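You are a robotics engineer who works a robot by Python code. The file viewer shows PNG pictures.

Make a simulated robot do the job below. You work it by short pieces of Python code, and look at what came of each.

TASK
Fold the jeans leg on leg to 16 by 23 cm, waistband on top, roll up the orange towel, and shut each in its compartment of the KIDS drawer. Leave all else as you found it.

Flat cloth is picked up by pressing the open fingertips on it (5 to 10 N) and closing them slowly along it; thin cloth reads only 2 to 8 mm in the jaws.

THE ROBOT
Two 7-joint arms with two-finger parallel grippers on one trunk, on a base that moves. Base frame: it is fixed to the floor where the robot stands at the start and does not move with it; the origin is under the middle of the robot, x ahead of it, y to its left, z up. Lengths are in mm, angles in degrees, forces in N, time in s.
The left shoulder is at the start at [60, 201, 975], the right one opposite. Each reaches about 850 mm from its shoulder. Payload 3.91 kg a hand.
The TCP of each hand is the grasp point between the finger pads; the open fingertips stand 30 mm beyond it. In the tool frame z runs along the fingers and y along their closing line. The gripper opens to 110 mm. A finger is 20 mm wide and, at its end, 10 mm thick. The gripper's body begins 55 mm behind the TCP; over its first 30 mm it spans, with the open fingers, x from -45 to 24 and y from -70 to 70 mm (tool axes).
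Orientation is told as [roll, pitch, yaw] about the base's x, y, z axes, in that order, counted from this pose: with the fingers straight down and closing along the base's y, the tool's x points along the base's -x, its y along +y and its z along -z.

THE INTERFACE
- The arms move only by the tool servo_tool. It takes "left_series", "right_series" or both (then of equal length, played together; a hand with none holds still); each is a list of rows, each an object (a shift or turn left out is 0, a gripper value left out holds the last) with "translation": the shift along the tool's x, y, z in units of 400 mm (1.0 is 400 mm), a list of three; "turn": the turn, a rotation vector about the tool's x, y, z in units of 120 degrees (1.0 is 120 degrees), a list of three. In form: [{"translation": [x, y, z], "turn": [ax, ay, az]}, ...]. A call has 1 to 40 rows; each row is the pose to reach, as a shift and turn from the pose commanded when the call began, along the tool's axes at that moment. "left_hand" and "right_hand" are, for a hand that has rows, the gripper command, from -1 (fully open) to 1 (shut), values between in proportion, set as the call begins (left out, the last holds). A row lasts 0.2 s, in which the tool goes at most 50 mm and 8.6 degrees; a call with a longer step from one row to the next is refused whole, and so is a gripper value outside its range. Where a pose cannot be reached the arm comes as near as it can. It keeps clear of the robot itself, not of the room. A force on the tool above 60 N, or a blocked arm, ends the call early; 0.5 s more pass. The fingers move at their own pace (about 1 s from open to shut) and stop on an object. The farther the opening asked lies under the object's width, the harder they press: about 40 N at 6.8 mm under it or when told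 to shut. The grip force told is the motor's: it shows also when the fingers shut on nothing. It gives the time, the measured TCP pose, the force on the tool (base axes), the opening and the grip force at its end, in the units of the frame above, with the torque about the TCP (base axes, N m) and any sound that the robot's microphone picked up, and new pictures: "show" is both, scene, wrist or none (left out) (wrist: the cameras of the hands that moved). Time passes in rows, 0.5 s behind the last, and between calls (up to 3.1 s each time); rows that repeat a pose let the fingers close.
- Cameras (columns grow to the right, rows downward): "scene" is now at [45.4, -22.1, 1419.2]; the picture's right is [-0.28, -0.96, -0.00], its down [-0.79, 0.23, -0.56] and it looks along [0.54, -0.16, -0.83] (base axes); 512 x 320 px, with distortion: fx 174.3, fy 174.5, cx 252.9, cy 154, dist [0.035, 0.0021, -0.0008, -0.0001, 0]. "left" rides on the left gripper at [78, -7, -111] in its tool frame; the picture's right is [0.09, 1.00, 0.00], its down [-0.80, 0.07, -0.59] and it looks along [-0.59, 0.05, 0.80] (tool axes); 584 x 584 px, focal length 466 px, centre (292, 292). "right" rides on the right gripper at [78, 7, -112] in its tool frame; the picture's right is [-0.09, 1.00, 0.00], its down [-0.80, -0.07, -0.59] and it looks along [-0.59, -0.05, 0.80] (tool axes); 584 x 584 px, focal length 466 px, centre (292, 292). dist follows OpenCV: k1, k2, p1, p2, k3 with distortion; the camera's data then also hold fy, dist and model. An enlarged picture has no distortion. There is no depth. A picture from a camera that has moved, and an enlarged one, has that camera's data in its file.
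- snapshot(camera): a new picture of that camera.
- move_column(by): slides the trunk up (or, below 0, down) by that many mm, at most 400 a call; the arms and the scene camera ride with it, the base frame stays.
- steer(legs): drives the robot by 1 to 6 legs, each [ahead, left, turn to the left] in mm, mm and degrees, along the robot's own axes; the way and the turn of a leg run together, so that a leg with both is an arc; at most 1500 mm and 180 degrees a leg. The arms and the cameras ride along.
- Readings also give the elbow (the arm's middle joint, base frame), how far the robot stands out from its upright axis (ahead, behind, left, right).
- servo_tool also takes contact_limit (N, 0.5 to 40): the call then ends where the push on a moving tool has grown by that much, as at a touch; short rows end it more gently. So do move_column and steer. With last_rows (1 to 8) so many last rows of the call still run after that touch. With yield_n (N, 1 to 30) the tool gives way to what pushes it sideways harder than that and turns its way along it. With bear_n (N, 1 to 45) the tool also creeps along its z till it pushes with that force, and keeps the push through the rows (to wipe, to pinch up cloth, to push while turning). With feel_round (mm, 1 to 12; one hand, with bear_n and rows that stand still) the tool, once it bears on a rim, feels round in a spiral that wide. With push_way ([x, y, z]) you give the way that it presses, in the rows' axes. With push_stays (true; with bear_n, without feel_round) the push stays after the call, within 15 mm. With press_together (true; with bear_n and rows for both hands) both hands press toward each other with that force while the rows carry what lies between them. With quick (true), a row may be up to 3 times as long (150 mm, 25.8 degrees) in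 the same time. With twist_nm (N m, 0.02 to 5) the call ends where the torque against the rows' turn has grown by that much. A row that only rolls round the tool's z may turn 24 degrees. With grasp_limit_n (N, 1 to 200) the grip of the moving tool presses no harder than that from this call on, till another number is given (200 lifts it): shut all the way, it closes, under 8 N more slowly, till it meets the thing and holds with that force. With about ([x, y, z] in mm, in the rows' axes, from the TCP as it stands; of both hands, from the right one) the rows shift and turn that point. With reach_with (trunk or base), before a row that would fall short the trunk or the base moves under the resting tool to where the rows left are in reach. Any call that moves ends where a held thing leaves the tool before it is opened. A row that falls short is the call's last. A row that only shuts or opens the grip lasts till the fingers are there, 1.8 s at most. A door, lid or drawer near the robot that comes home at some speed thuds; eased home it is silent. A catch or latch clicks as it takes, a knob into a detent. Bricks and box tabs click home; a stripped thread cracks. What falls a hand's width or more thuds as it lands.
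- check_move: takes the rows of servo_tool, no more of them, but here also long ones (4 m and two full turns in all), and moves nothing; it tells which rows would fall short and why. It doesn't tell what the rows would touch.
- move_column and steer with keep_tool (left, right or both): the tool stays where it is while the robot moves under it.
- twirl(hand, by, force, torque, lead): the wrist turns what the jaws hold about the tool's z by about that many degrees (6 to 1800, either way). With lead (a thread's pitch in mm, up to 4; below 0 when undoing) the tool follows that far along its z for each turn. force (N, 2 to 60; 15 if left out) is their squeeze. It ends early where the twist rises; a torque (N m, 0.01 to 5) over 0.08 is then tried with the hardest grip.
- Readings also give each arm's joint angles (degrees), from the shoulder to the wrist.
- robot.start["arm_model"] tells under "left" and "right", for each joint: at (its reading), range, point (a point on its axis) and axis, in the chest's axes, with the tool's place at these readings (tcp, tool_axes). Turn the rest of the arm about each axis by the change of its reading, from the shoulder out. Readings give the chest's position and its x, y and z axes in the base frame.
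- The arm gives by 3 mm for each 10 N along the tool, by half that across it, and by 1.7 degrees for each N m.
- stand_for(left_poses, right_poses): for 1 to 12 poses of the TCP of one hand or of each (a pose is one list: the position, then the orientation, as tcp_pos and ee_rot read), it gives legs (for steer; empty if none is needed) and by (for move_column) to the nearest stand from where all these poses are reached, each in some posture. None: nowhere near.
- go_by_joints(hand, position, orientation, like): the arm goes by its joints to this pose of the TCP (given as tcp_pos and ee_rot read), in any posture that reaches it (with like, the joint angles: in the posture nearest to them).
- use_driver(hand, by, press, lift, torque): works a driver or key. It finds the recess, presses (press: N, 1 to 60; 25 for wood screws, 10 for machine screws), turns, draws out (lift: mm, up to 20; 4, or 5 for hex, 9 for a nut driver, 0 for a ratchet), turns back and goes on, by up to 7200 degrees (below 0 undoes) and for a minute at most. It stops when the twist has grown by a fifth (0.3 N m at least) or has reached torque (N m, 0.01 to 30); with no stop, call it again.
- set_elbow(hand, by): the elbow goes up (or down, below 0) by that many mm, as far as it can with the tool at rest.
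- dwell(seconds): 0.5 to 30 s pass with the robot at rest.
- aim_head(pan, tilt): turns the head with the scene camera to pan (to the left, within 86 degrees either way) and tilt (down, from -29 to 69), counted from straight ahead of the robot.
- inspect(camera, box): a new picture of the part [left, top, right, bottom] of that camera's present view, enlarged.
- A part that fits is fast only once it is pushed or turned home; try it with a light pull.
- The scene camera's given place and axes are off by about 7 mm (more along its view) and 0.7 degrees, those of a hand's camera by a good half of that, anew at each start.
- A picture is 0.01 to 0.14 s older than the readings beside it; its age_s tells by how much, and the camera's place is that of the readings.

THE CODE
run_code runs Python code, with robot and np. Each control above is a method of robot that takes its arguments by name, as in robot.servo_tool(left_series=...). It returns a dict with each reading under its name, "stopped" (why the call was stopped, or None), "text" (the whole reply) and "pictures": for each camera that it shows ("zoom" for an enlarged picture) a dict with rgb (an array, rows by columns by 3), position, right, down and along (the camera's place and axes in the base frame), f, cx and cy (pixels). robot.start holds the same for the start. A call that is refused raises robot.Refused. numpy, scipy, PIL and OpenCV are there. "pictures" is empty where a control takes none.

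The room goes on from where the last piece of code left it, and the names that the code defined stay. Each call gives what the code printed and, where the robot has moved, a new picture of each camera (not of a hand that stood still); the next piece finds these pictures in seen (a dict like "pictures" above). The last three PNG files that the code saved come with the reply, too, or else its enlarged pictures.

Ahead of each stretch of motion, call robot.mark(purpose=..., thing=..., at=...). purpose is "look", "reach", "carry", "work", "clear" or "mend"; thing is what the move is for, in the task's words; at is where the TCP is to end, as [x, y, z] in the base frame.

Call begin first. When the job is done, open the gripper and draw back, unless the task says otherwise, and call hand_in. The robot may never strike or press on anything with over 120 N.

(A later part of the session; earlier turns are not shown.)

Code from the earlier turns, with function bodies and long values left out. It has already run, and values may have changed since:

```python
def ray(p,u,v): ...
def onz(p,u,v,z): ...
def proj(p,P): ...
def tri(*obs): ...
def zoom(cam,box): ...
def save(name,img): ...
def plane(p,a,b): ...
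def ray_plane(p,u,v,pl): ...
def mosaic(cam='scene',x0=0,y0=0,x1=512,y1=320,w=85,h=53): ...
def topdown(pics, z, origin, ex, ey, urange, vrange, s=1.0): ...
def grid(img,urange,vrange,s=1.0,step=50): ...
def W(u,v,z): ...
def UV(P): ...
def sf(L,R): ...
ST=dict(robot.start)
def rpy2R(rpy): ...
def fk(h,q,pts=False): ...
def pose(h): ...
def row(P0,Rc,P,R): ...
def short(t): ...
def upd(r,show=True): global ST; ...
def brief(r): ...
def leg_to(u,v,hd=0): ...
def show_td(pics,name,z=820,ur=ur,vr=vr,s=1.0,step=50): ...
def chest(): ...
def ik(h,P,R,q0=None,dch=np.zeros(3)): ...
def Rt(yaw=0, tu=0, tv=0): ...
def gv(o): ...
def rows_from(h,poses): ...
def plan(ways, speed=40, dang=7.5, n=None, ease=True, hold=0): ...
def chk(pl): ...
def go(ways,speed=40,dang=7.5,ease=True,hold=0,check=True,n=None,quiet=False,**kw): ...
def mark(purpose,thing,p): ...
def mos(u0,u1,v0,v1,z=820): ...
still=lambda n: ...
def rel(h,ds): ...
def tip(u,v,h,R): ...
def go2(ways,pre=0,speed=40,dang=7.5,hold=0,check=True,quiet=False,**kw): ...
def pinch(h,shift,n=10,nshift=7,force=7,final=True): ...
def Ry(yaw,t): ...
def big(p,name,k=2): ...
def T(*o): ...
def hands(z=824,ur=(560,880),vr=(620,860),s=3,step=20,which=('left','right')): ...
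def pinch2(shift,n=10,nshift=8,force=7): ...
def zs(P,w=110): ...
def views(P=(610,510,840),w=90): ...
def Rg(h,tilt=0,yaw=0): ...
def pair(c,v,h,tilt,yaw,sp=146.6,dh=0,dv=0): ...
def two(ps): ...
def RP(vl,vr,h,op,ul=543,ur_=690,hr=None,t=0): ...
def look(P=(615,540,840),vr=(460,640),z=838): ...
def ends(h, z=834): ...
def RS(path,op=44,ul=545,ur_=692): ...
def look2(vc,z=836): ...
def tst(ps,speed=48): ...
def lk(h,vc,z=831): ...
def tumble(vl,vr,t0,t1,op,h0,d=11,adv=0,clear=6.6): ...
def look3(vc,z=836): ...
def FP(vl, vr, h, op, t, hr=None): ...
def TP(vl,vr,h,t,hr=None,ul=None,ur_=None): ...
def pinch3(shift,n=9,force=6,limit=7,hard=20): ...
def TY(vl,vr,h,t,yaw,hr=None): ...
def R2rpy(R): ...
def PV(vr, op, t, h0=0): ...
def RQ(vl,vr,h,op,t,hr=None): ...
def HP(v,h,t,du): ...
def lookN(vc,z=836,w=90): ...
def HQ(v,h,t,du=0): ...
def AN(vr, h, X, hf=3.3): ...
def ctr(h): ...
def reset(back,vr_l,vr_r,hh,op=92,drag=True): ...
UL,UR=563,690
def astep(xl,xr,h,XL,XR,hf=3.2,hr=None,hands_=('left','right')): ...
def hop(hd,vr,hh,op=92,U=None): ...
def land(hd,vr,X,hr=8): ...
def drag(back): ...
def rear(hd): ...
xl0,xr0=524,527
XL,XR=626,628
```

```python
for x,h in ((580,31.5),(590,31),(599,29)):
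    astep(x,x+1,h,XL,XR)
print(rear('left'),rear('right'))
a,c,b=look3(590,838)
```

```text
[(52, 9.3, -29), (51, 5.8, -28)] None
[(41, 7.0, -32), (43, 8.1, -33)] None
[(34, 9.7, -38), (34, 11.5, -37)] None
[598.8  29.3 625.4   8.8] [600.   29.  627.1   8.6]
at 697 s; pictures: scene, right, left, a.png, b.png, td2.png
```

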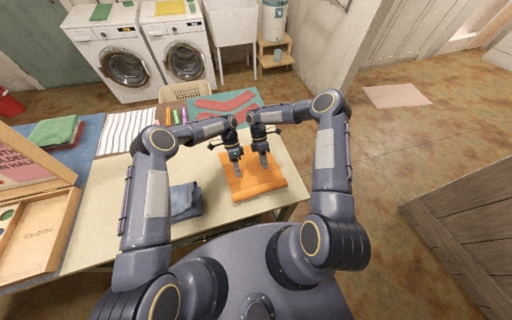

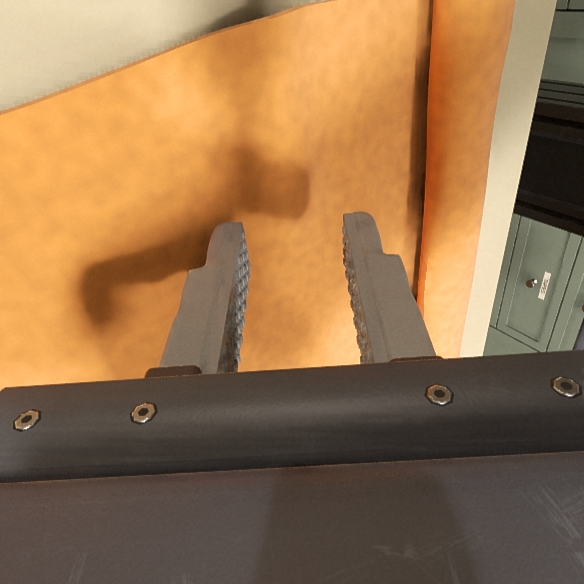

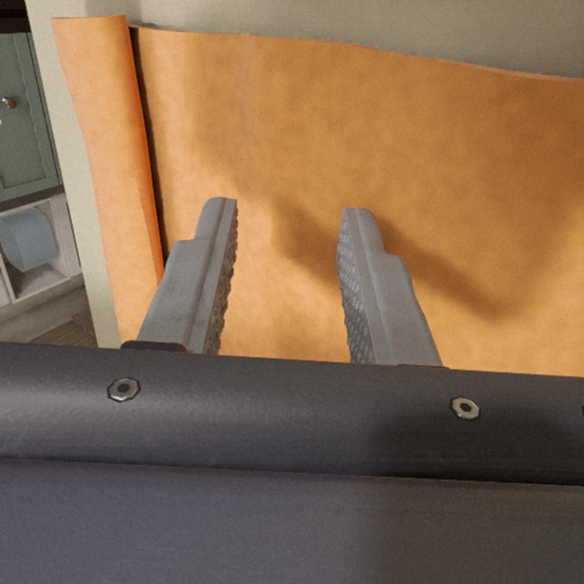

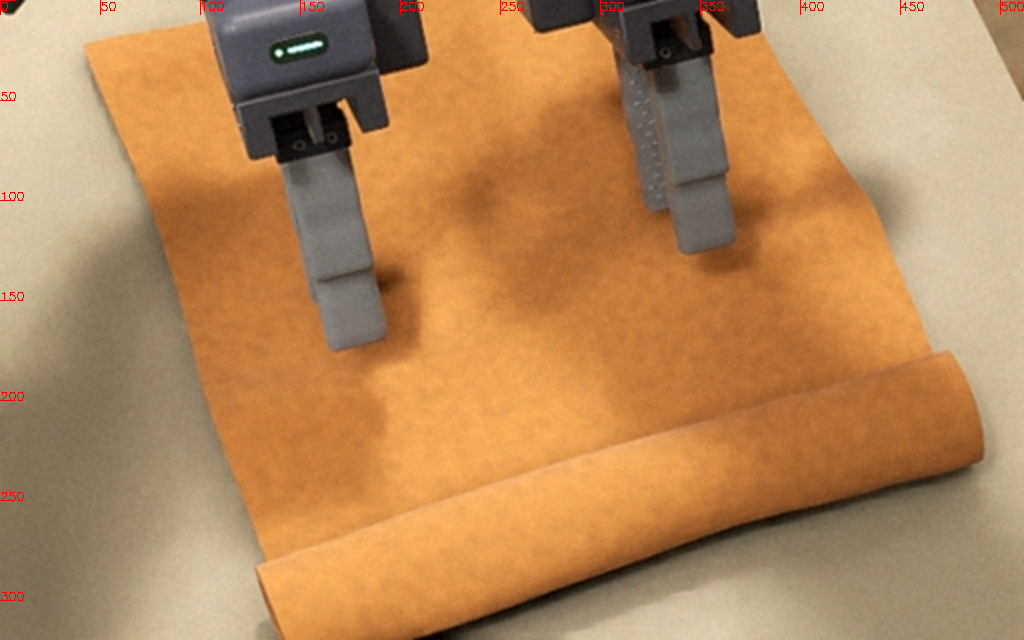

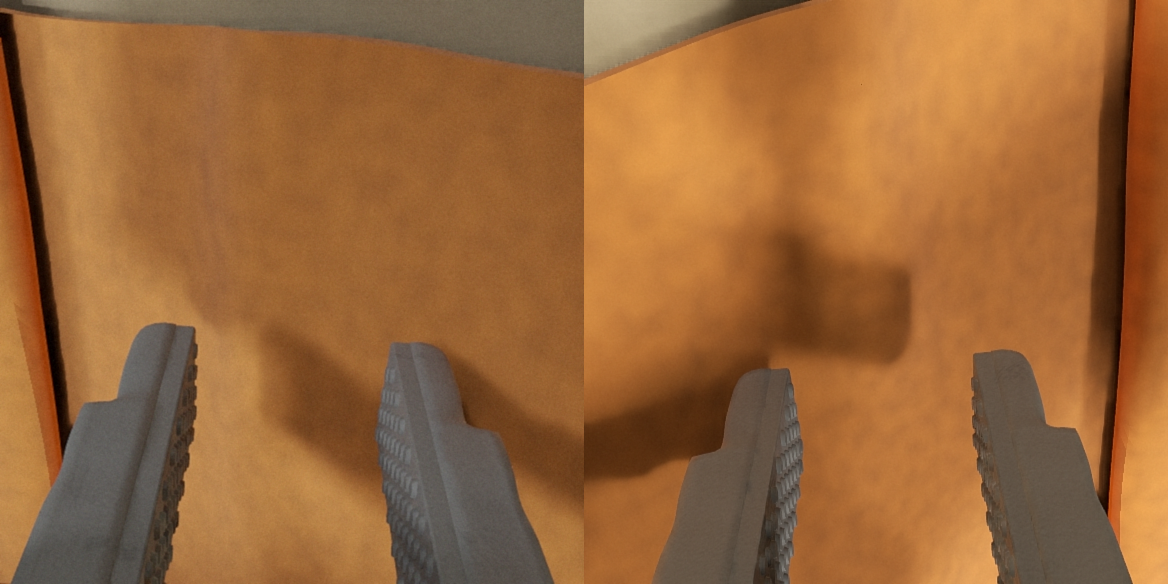

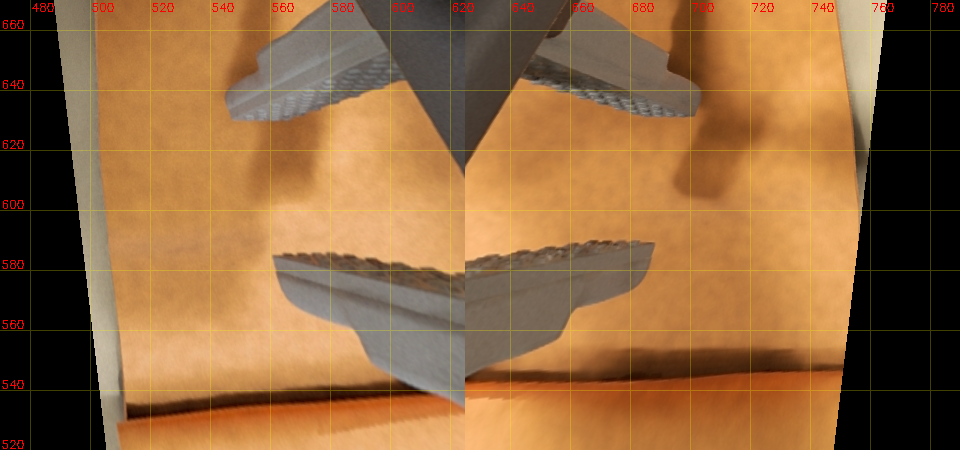

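```python
a=zs((625,540,835),110);big(a,'a.png')
show_td([a],'td.png',z=835,ur=(470,790),vr=(440,640),s=3,step=20)
c=zoom('left',[0,0,300,400]);save('b.png',c['rgb'])
```

```text
at 697 s; pictures: a.png, td.png, b.png
```

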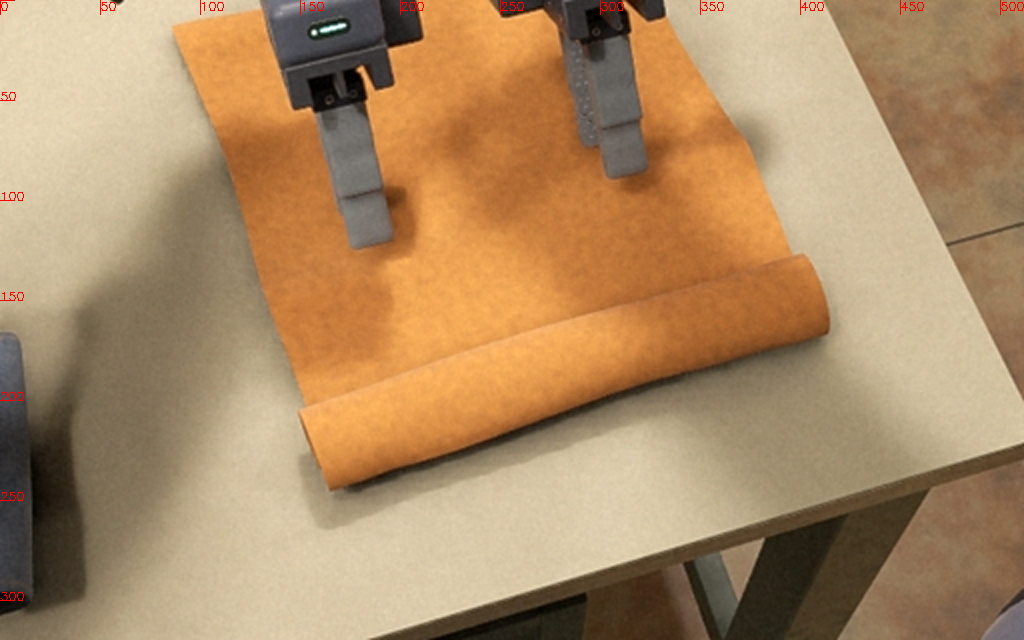

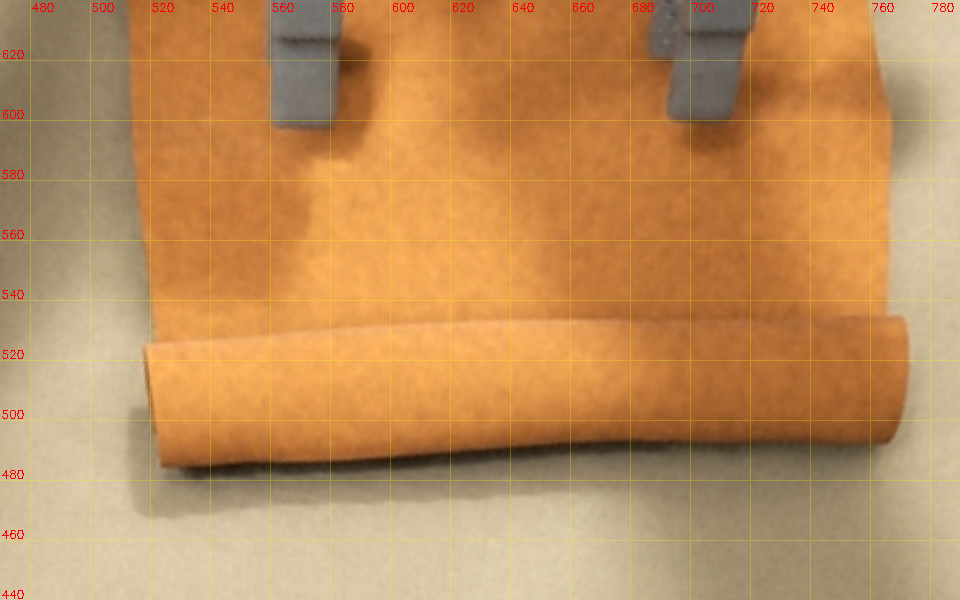

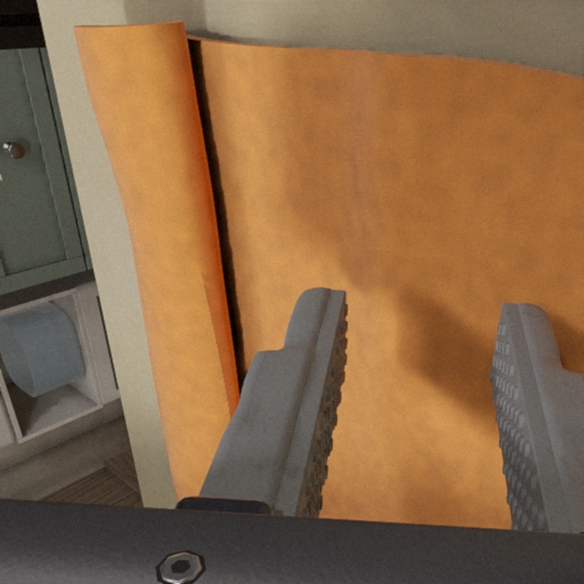

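```python
mark('mend','orange towel',(UL,520,890))
w={}
for hd,U,vr_ in (('left',UL,477),('right',UR,483)):
    v,h,t=ctr(hd)
    w[hd]=[tip(U,v,h+16,Rg(hd,t+8)),tip(U,570,42,Rg(hd,-14)),tip(U,vr_+45,37,Rg(hd,-2))]
go(w,speed=22,dang=8,left_hand=gv(60),right_hand=gv(60)) if False else None
pl=plan(w,22,8)
print(chk(pl))
# first a short lift with the jaws as they are, so that the front fingertips leave the sheet
w1={hd:[x[0]] for hd,x in w.items()}
go(w1,speed=14,ease=False,check=False,quiet=True)
w2={hd:x[1:] for hd,x in w.items()}
go(w2,speed=24,dang=8,left_hand=gv(90),right_hand=gv(90))
print(rear('left'),rear('right'),ST['left_joint angles'],ST['right_joint angles'])
a,c,b=look3(515,833)
```

```text
rows 7 every row is in reach
True
rows 6 every row is in reach
t=699.7 stopped=None
 L uvz=[562.3 522.5 886.3] rpy=[ -1.8   0.  -90.2] F=[0.2 0.2 0.3] M=[0.02, 0.03, 0.01] open=90.2 grip=0.0 q=[-28  55  15 109 -44  40 -12]
 R uvz=[690.1 528.1 887. ] rpy=[ 1.9 -0.1 89.9] F=[0.1 0.1 0.1] M=[0.01, 0.01, 0.01] open=89.9 grip=0.1 q=[ 20  38  27 128 -64  41 -29]
 base uv=[509.6 186.1] hd=-0.0 chest z=1105
[476.5  37.7 566.7  34.9] [482.1  38.5 572.   35.5] [-27.5, 55.3, 15.1, 108.9, -44.3, 40.5, -12.1] [19.9, 38.0, 27.1, 127.6, -64.3, 40.9, -28.8]
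at 700 s; pictures: scene, right, left, a.png, b.png, td2.png
```

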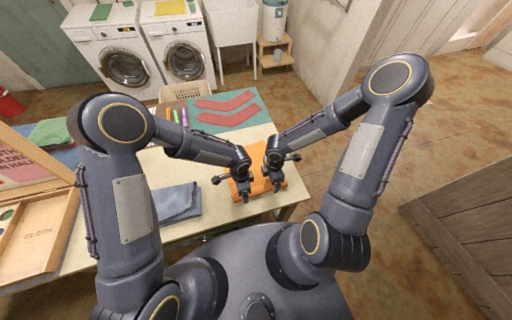

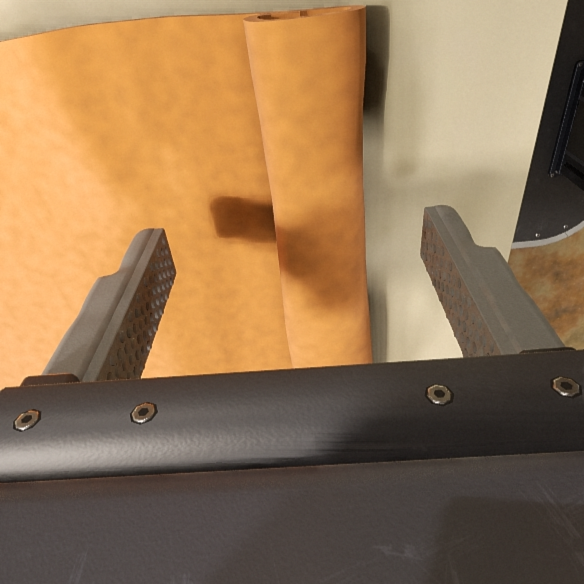

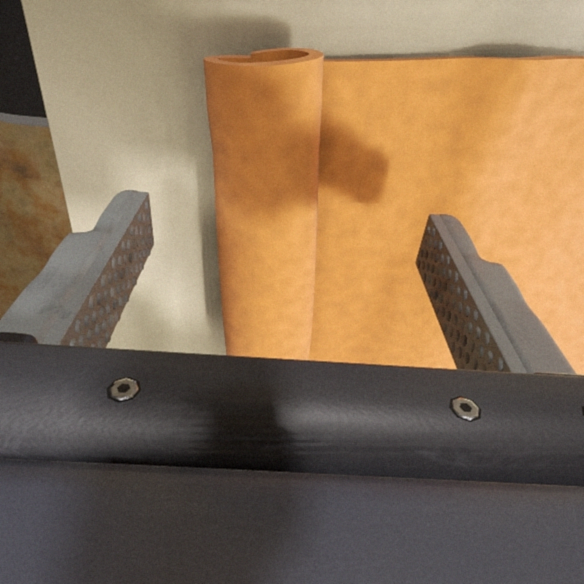

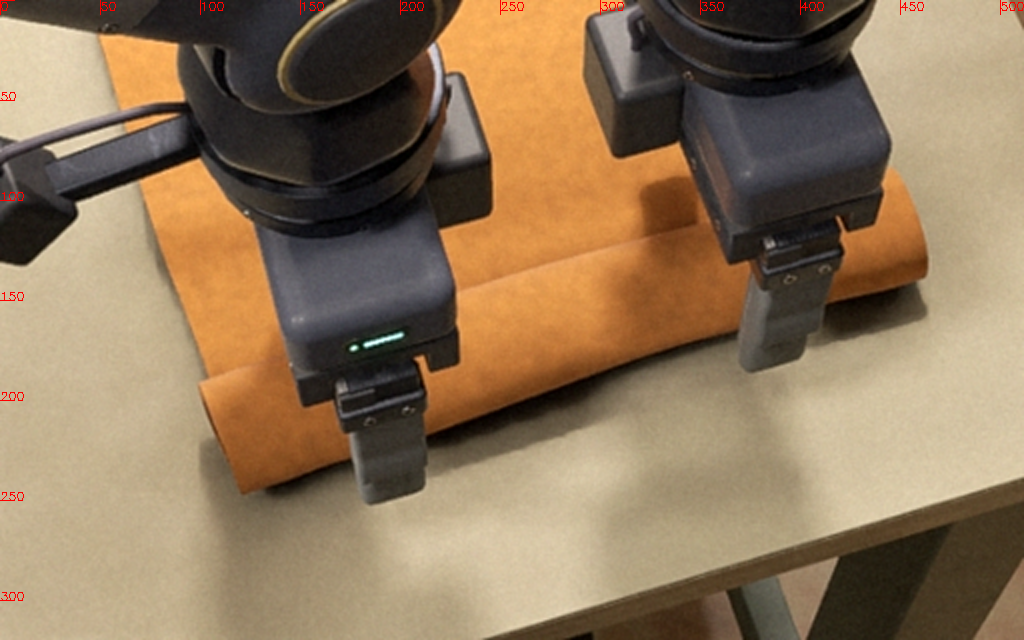

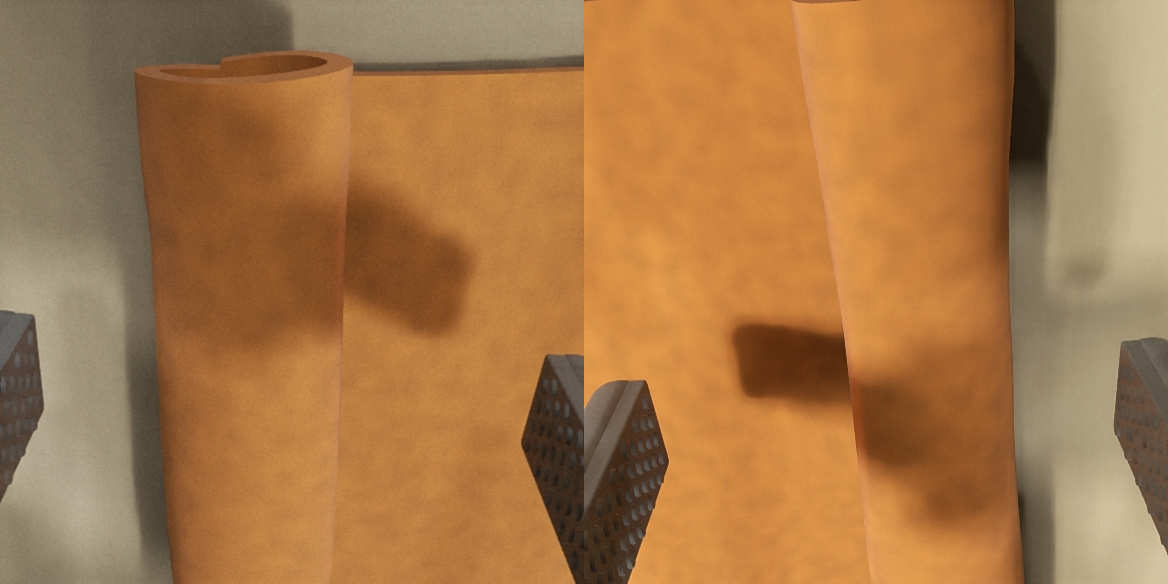

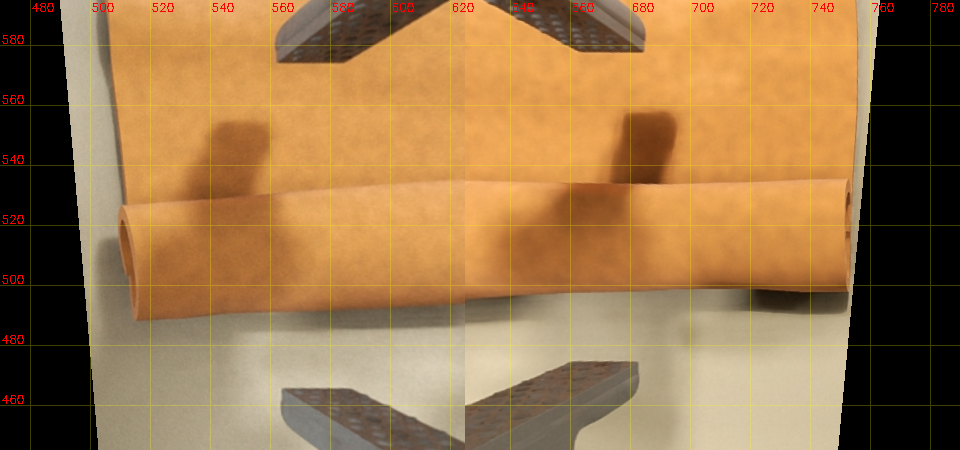

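```python
XL,XR=570,574
mark('reach','orange towel',(UL,530,853))
w={};kw={}
for hd,U,vr_,X in (('left',UL,489,XL),('right',UR,495.5,XR)):
    v,h,t,op=AN(vr_,3.5,X,2.3)
    w[hd]=[tip(U,v,h+12,Rg(hd,t)),tip(U,v,h,Rg(hd,t))];kw[hd+'_hand']=gv(op)
go(w,speed=11,quiet=True,check=False,**kw)
print(rear('left'),rear('right'),ST['left_wrist_force'],ST['right_wrist_force'])
mark('work','orange towel',(UL,545,865))
xl0,xr0=491,497.5
for d,h in ((5,9),(11,16),(18,21.5)):
    astep(xl0+d,xr0+d*0.9,h,XL,XR)
print(rear('left'),rear('right'))
a,c,b=look3(530,834)
```

```text
[488.3   4.9 569.5   3.7] [496.1   4.1 574.7   3.5] [-0.5, 0.2, 3.2] [-0.6, 0.0, 4.2]
[(74, 5.2, -4), (72, 4.0, -4)] None
[(67, 4.0, -9), (65, 7.3, -10)] None
[(64, 5.4, -15), (60, 5.9, -15)] None
[508.4  22.5 569.6   5.6] [514.9  20.9 572.9   5.7]
at 704 s; pictures: scene, right, left, a.png, b.png, td2.png
```

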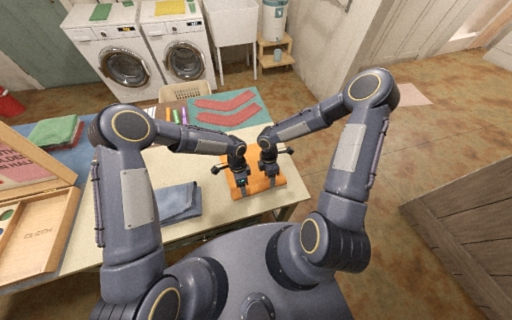

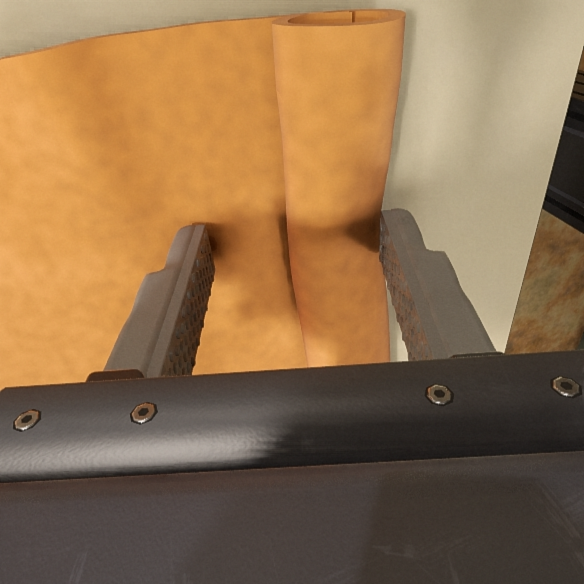

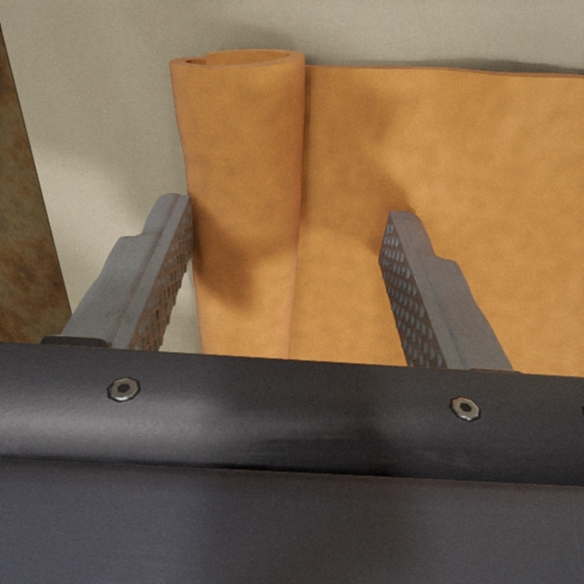

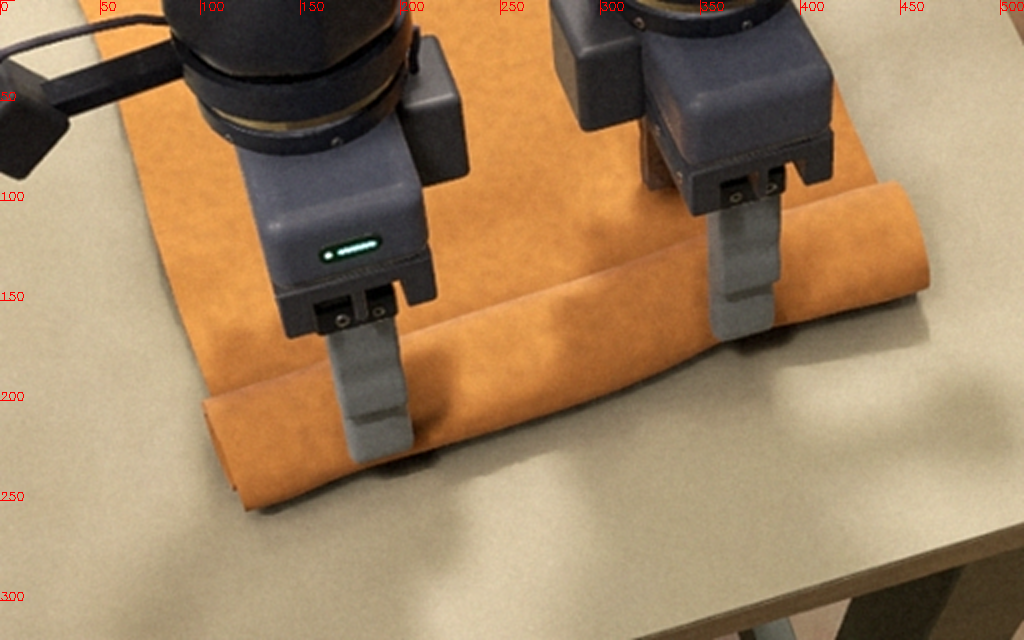

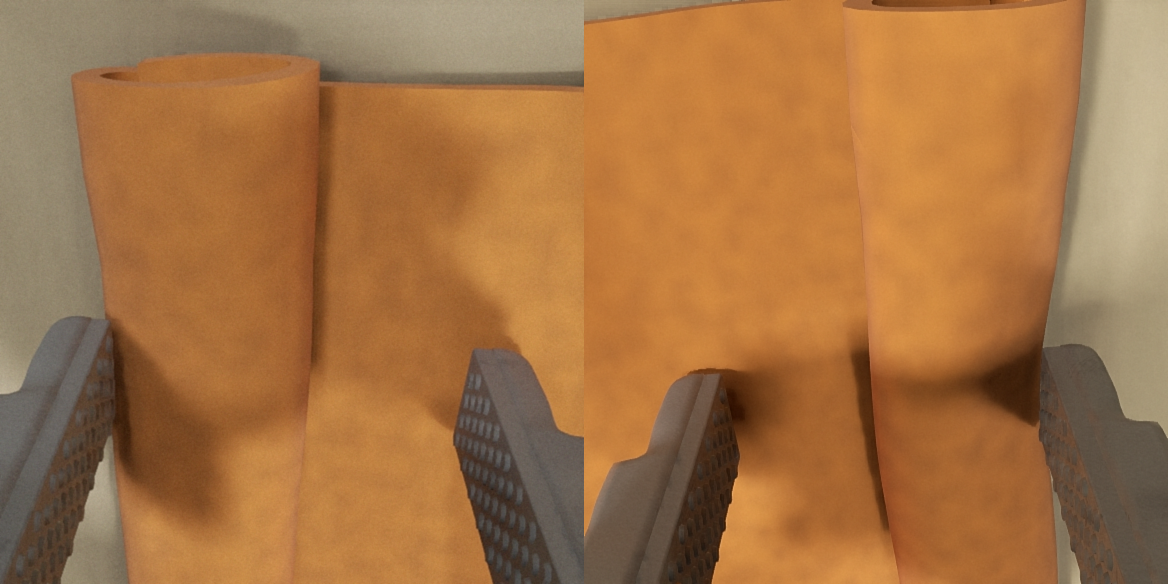

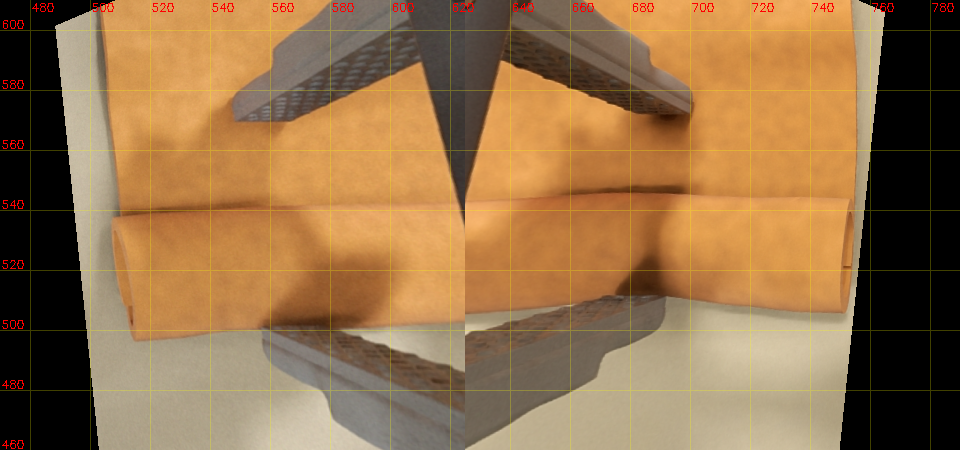

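```python
for d,h in ((27,24),(36,25.5)):
    astep(xl0+d,xr0+d*0.88,h,XL,XR)
print(rear('left'),rear('right'))
a,c,b=look3(535,834)
```

```text
[(55, 7.3, -19), (55, 7.7, -19)] None
[(47, 9.1, -24), (48, 8.7, -23)] None
[525.8  26.4 568.9   6.9] [529.5  25.7 574.    6.8]
at 707 s; pictures: scene, right, left, a.png, b.png, td2.png
```

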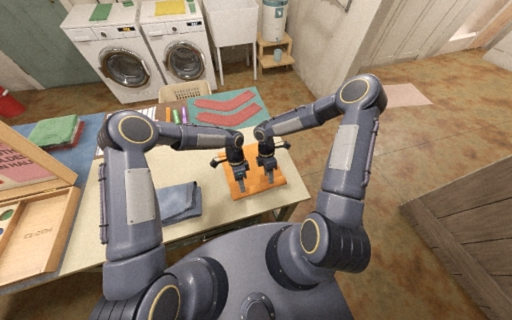

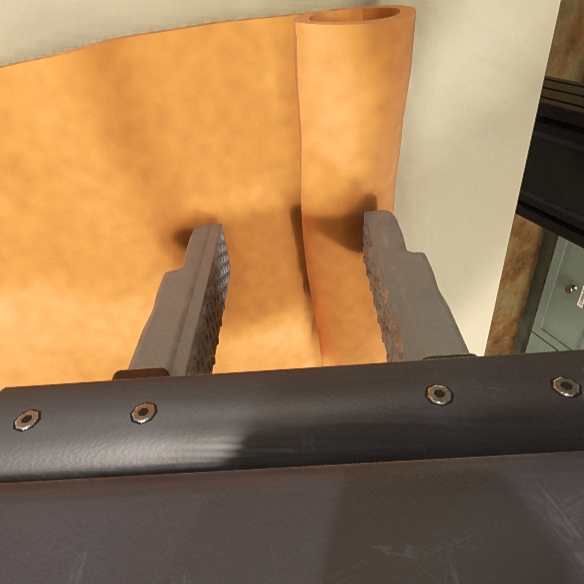

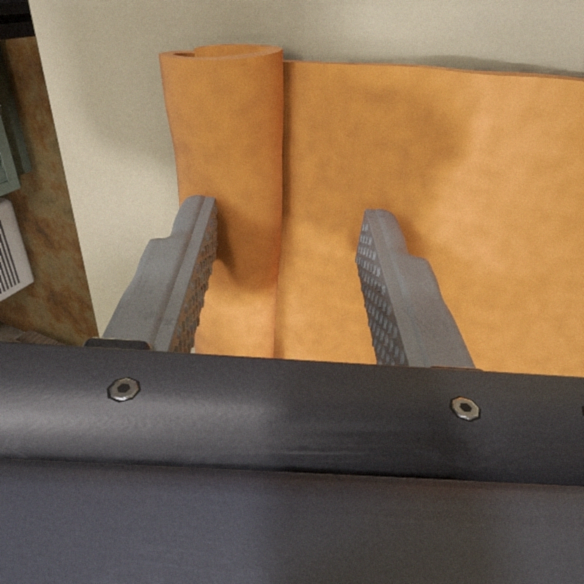

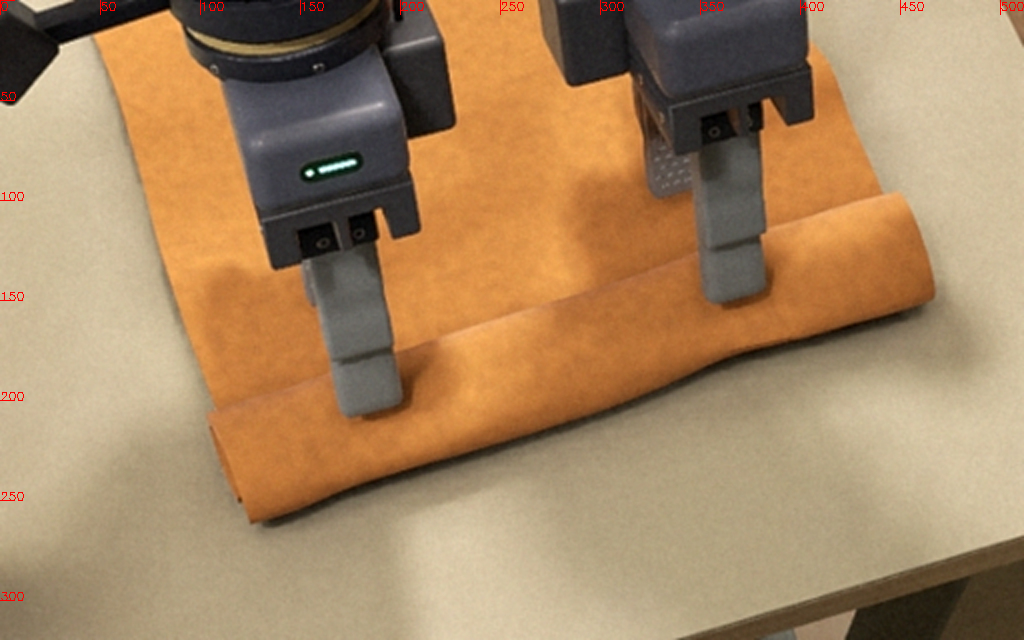

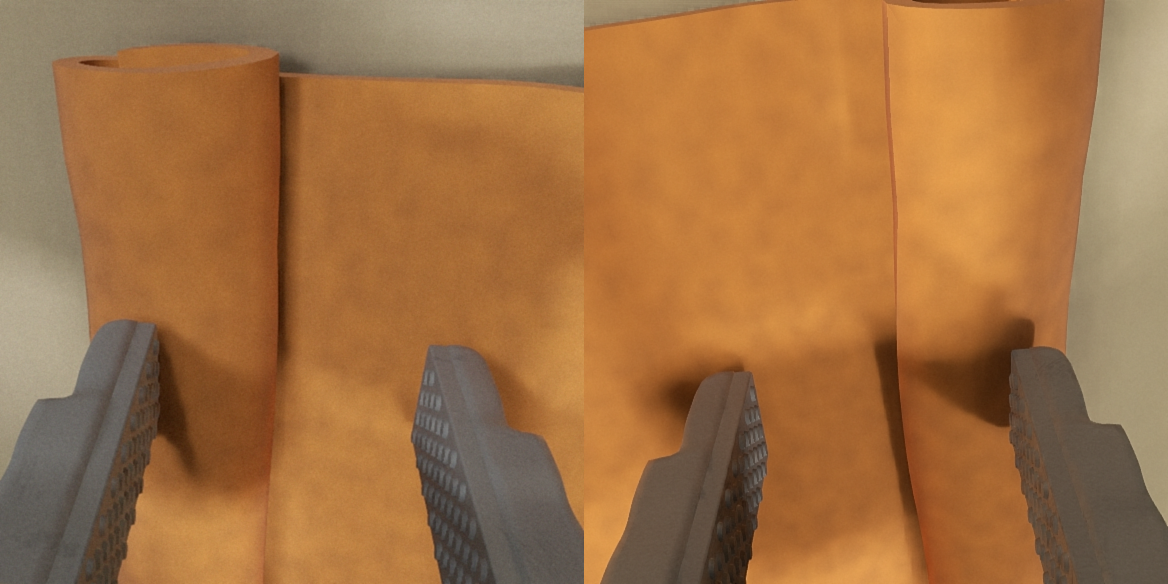

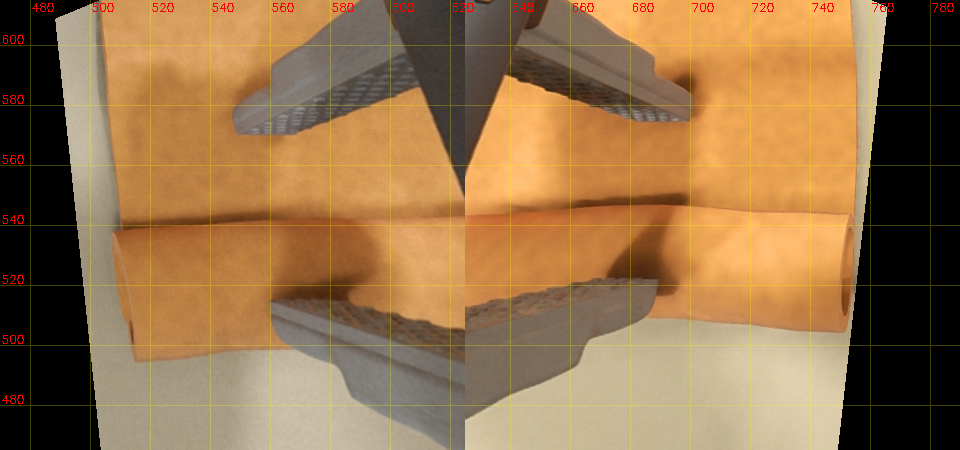

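```python
mark('mend','orange towel',(UL,535,860))
astep(510,516,27,XL,XR)
astep(493,501,22,XL,XR)
astep(493,501,10,XL,XR)
print(rear('left'),rear('right'))
mark('work','orange towel',(UL,550,865))
for xl,xr,h in ((502,509,13),(511,517,16.5),(521,526,19)):
    astep(xl,xr,h,XL,XR)
print(rear('left'),rear('right'))
a,c,b=look3(535,834)
```

```text
[(63, 6.9, -19), (61, 7.8, -20)] None
[(79, 7.8, -12), (74, 6.6, -13)] None
[(76, 3.3, -4), (72, 5.6, -4)] None
[494.2   9.7 570.    4.1] [502.2   9.4 574.5   3.8]
[(66, 6.4, -7), (66, 6.8, -8)] None
[(59, 6.9, -11), (58, 3.8, -11)] None
[(48, 6.3, -15), (40, 7.2, -17)] None
[522.4  18.5 569.    5.5] [531.1  17.3 569.8   5.8]
at 713 s; pictures: scene, right, left, a.png, b.png, td2.png
```

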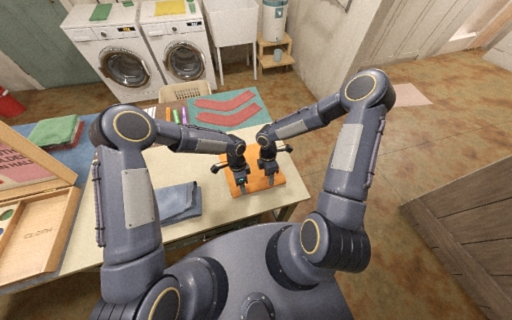

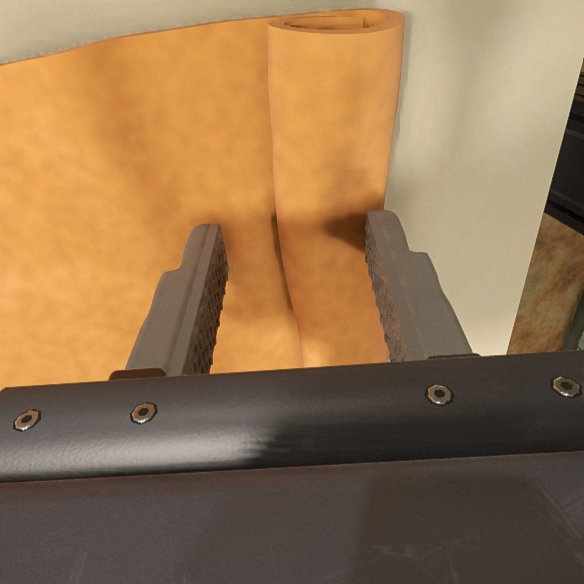

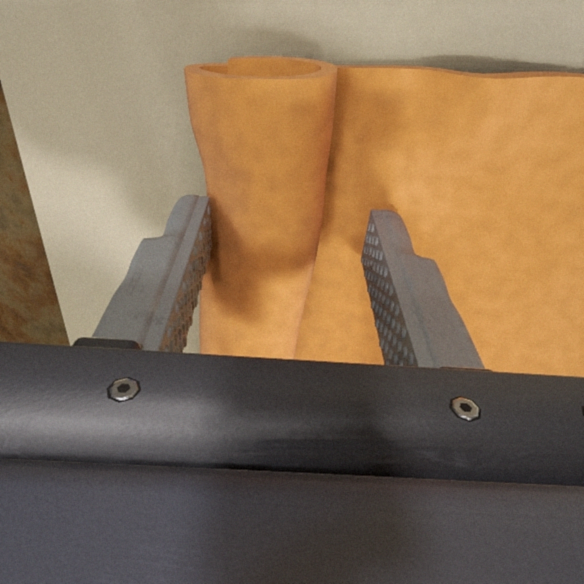

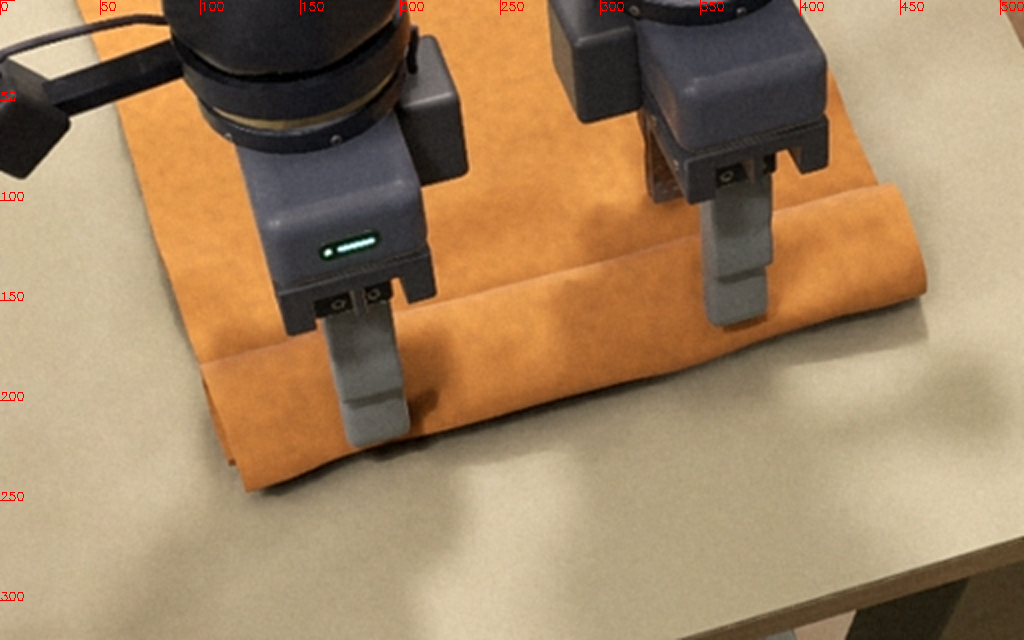

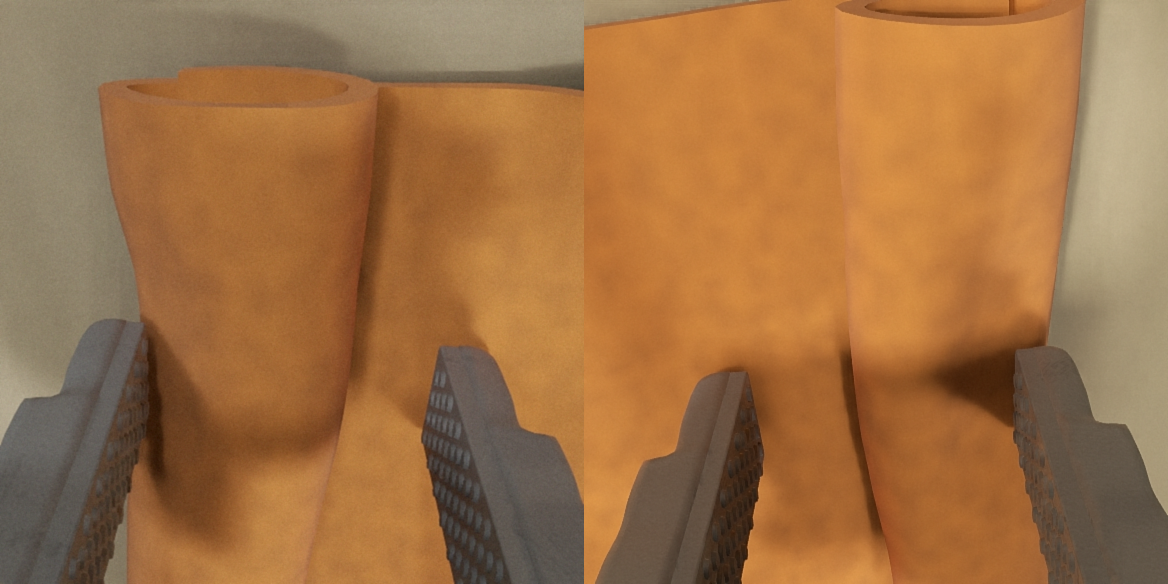

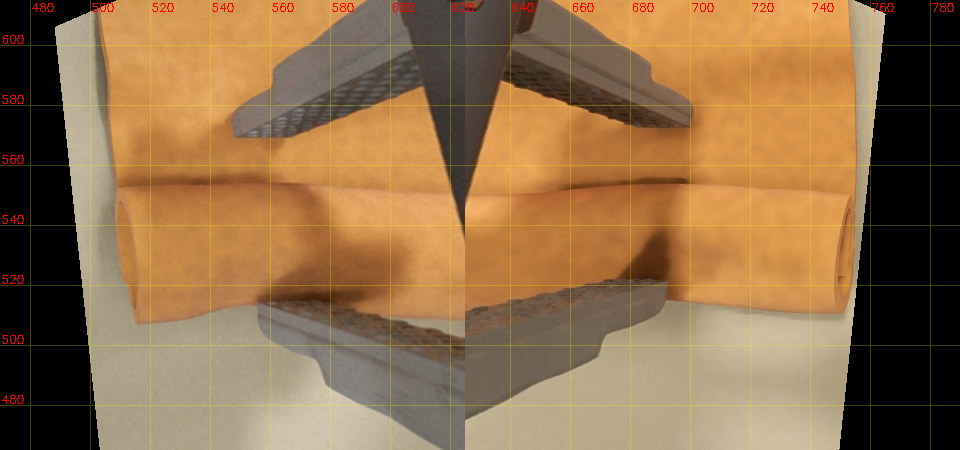

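```python
for xl,xr,h in ((531,535,21),(540,544,22.5)):
    astep(xl,xr,h,XL,XR)
print(rear('left'),rear('right'))
a,c,b=look3(540,834)
```

```text
[(41, 6.1, -21), (42, 7.4, -21)] None
[(33, 8.6, -28), (34, 9.4, -28)] None
[538.9  23.3 568.    7.5] [543.5  23.2 573.6   7.6]
at 716 s; pictures: scene, right, left, a.png, b.png, td2.png
```

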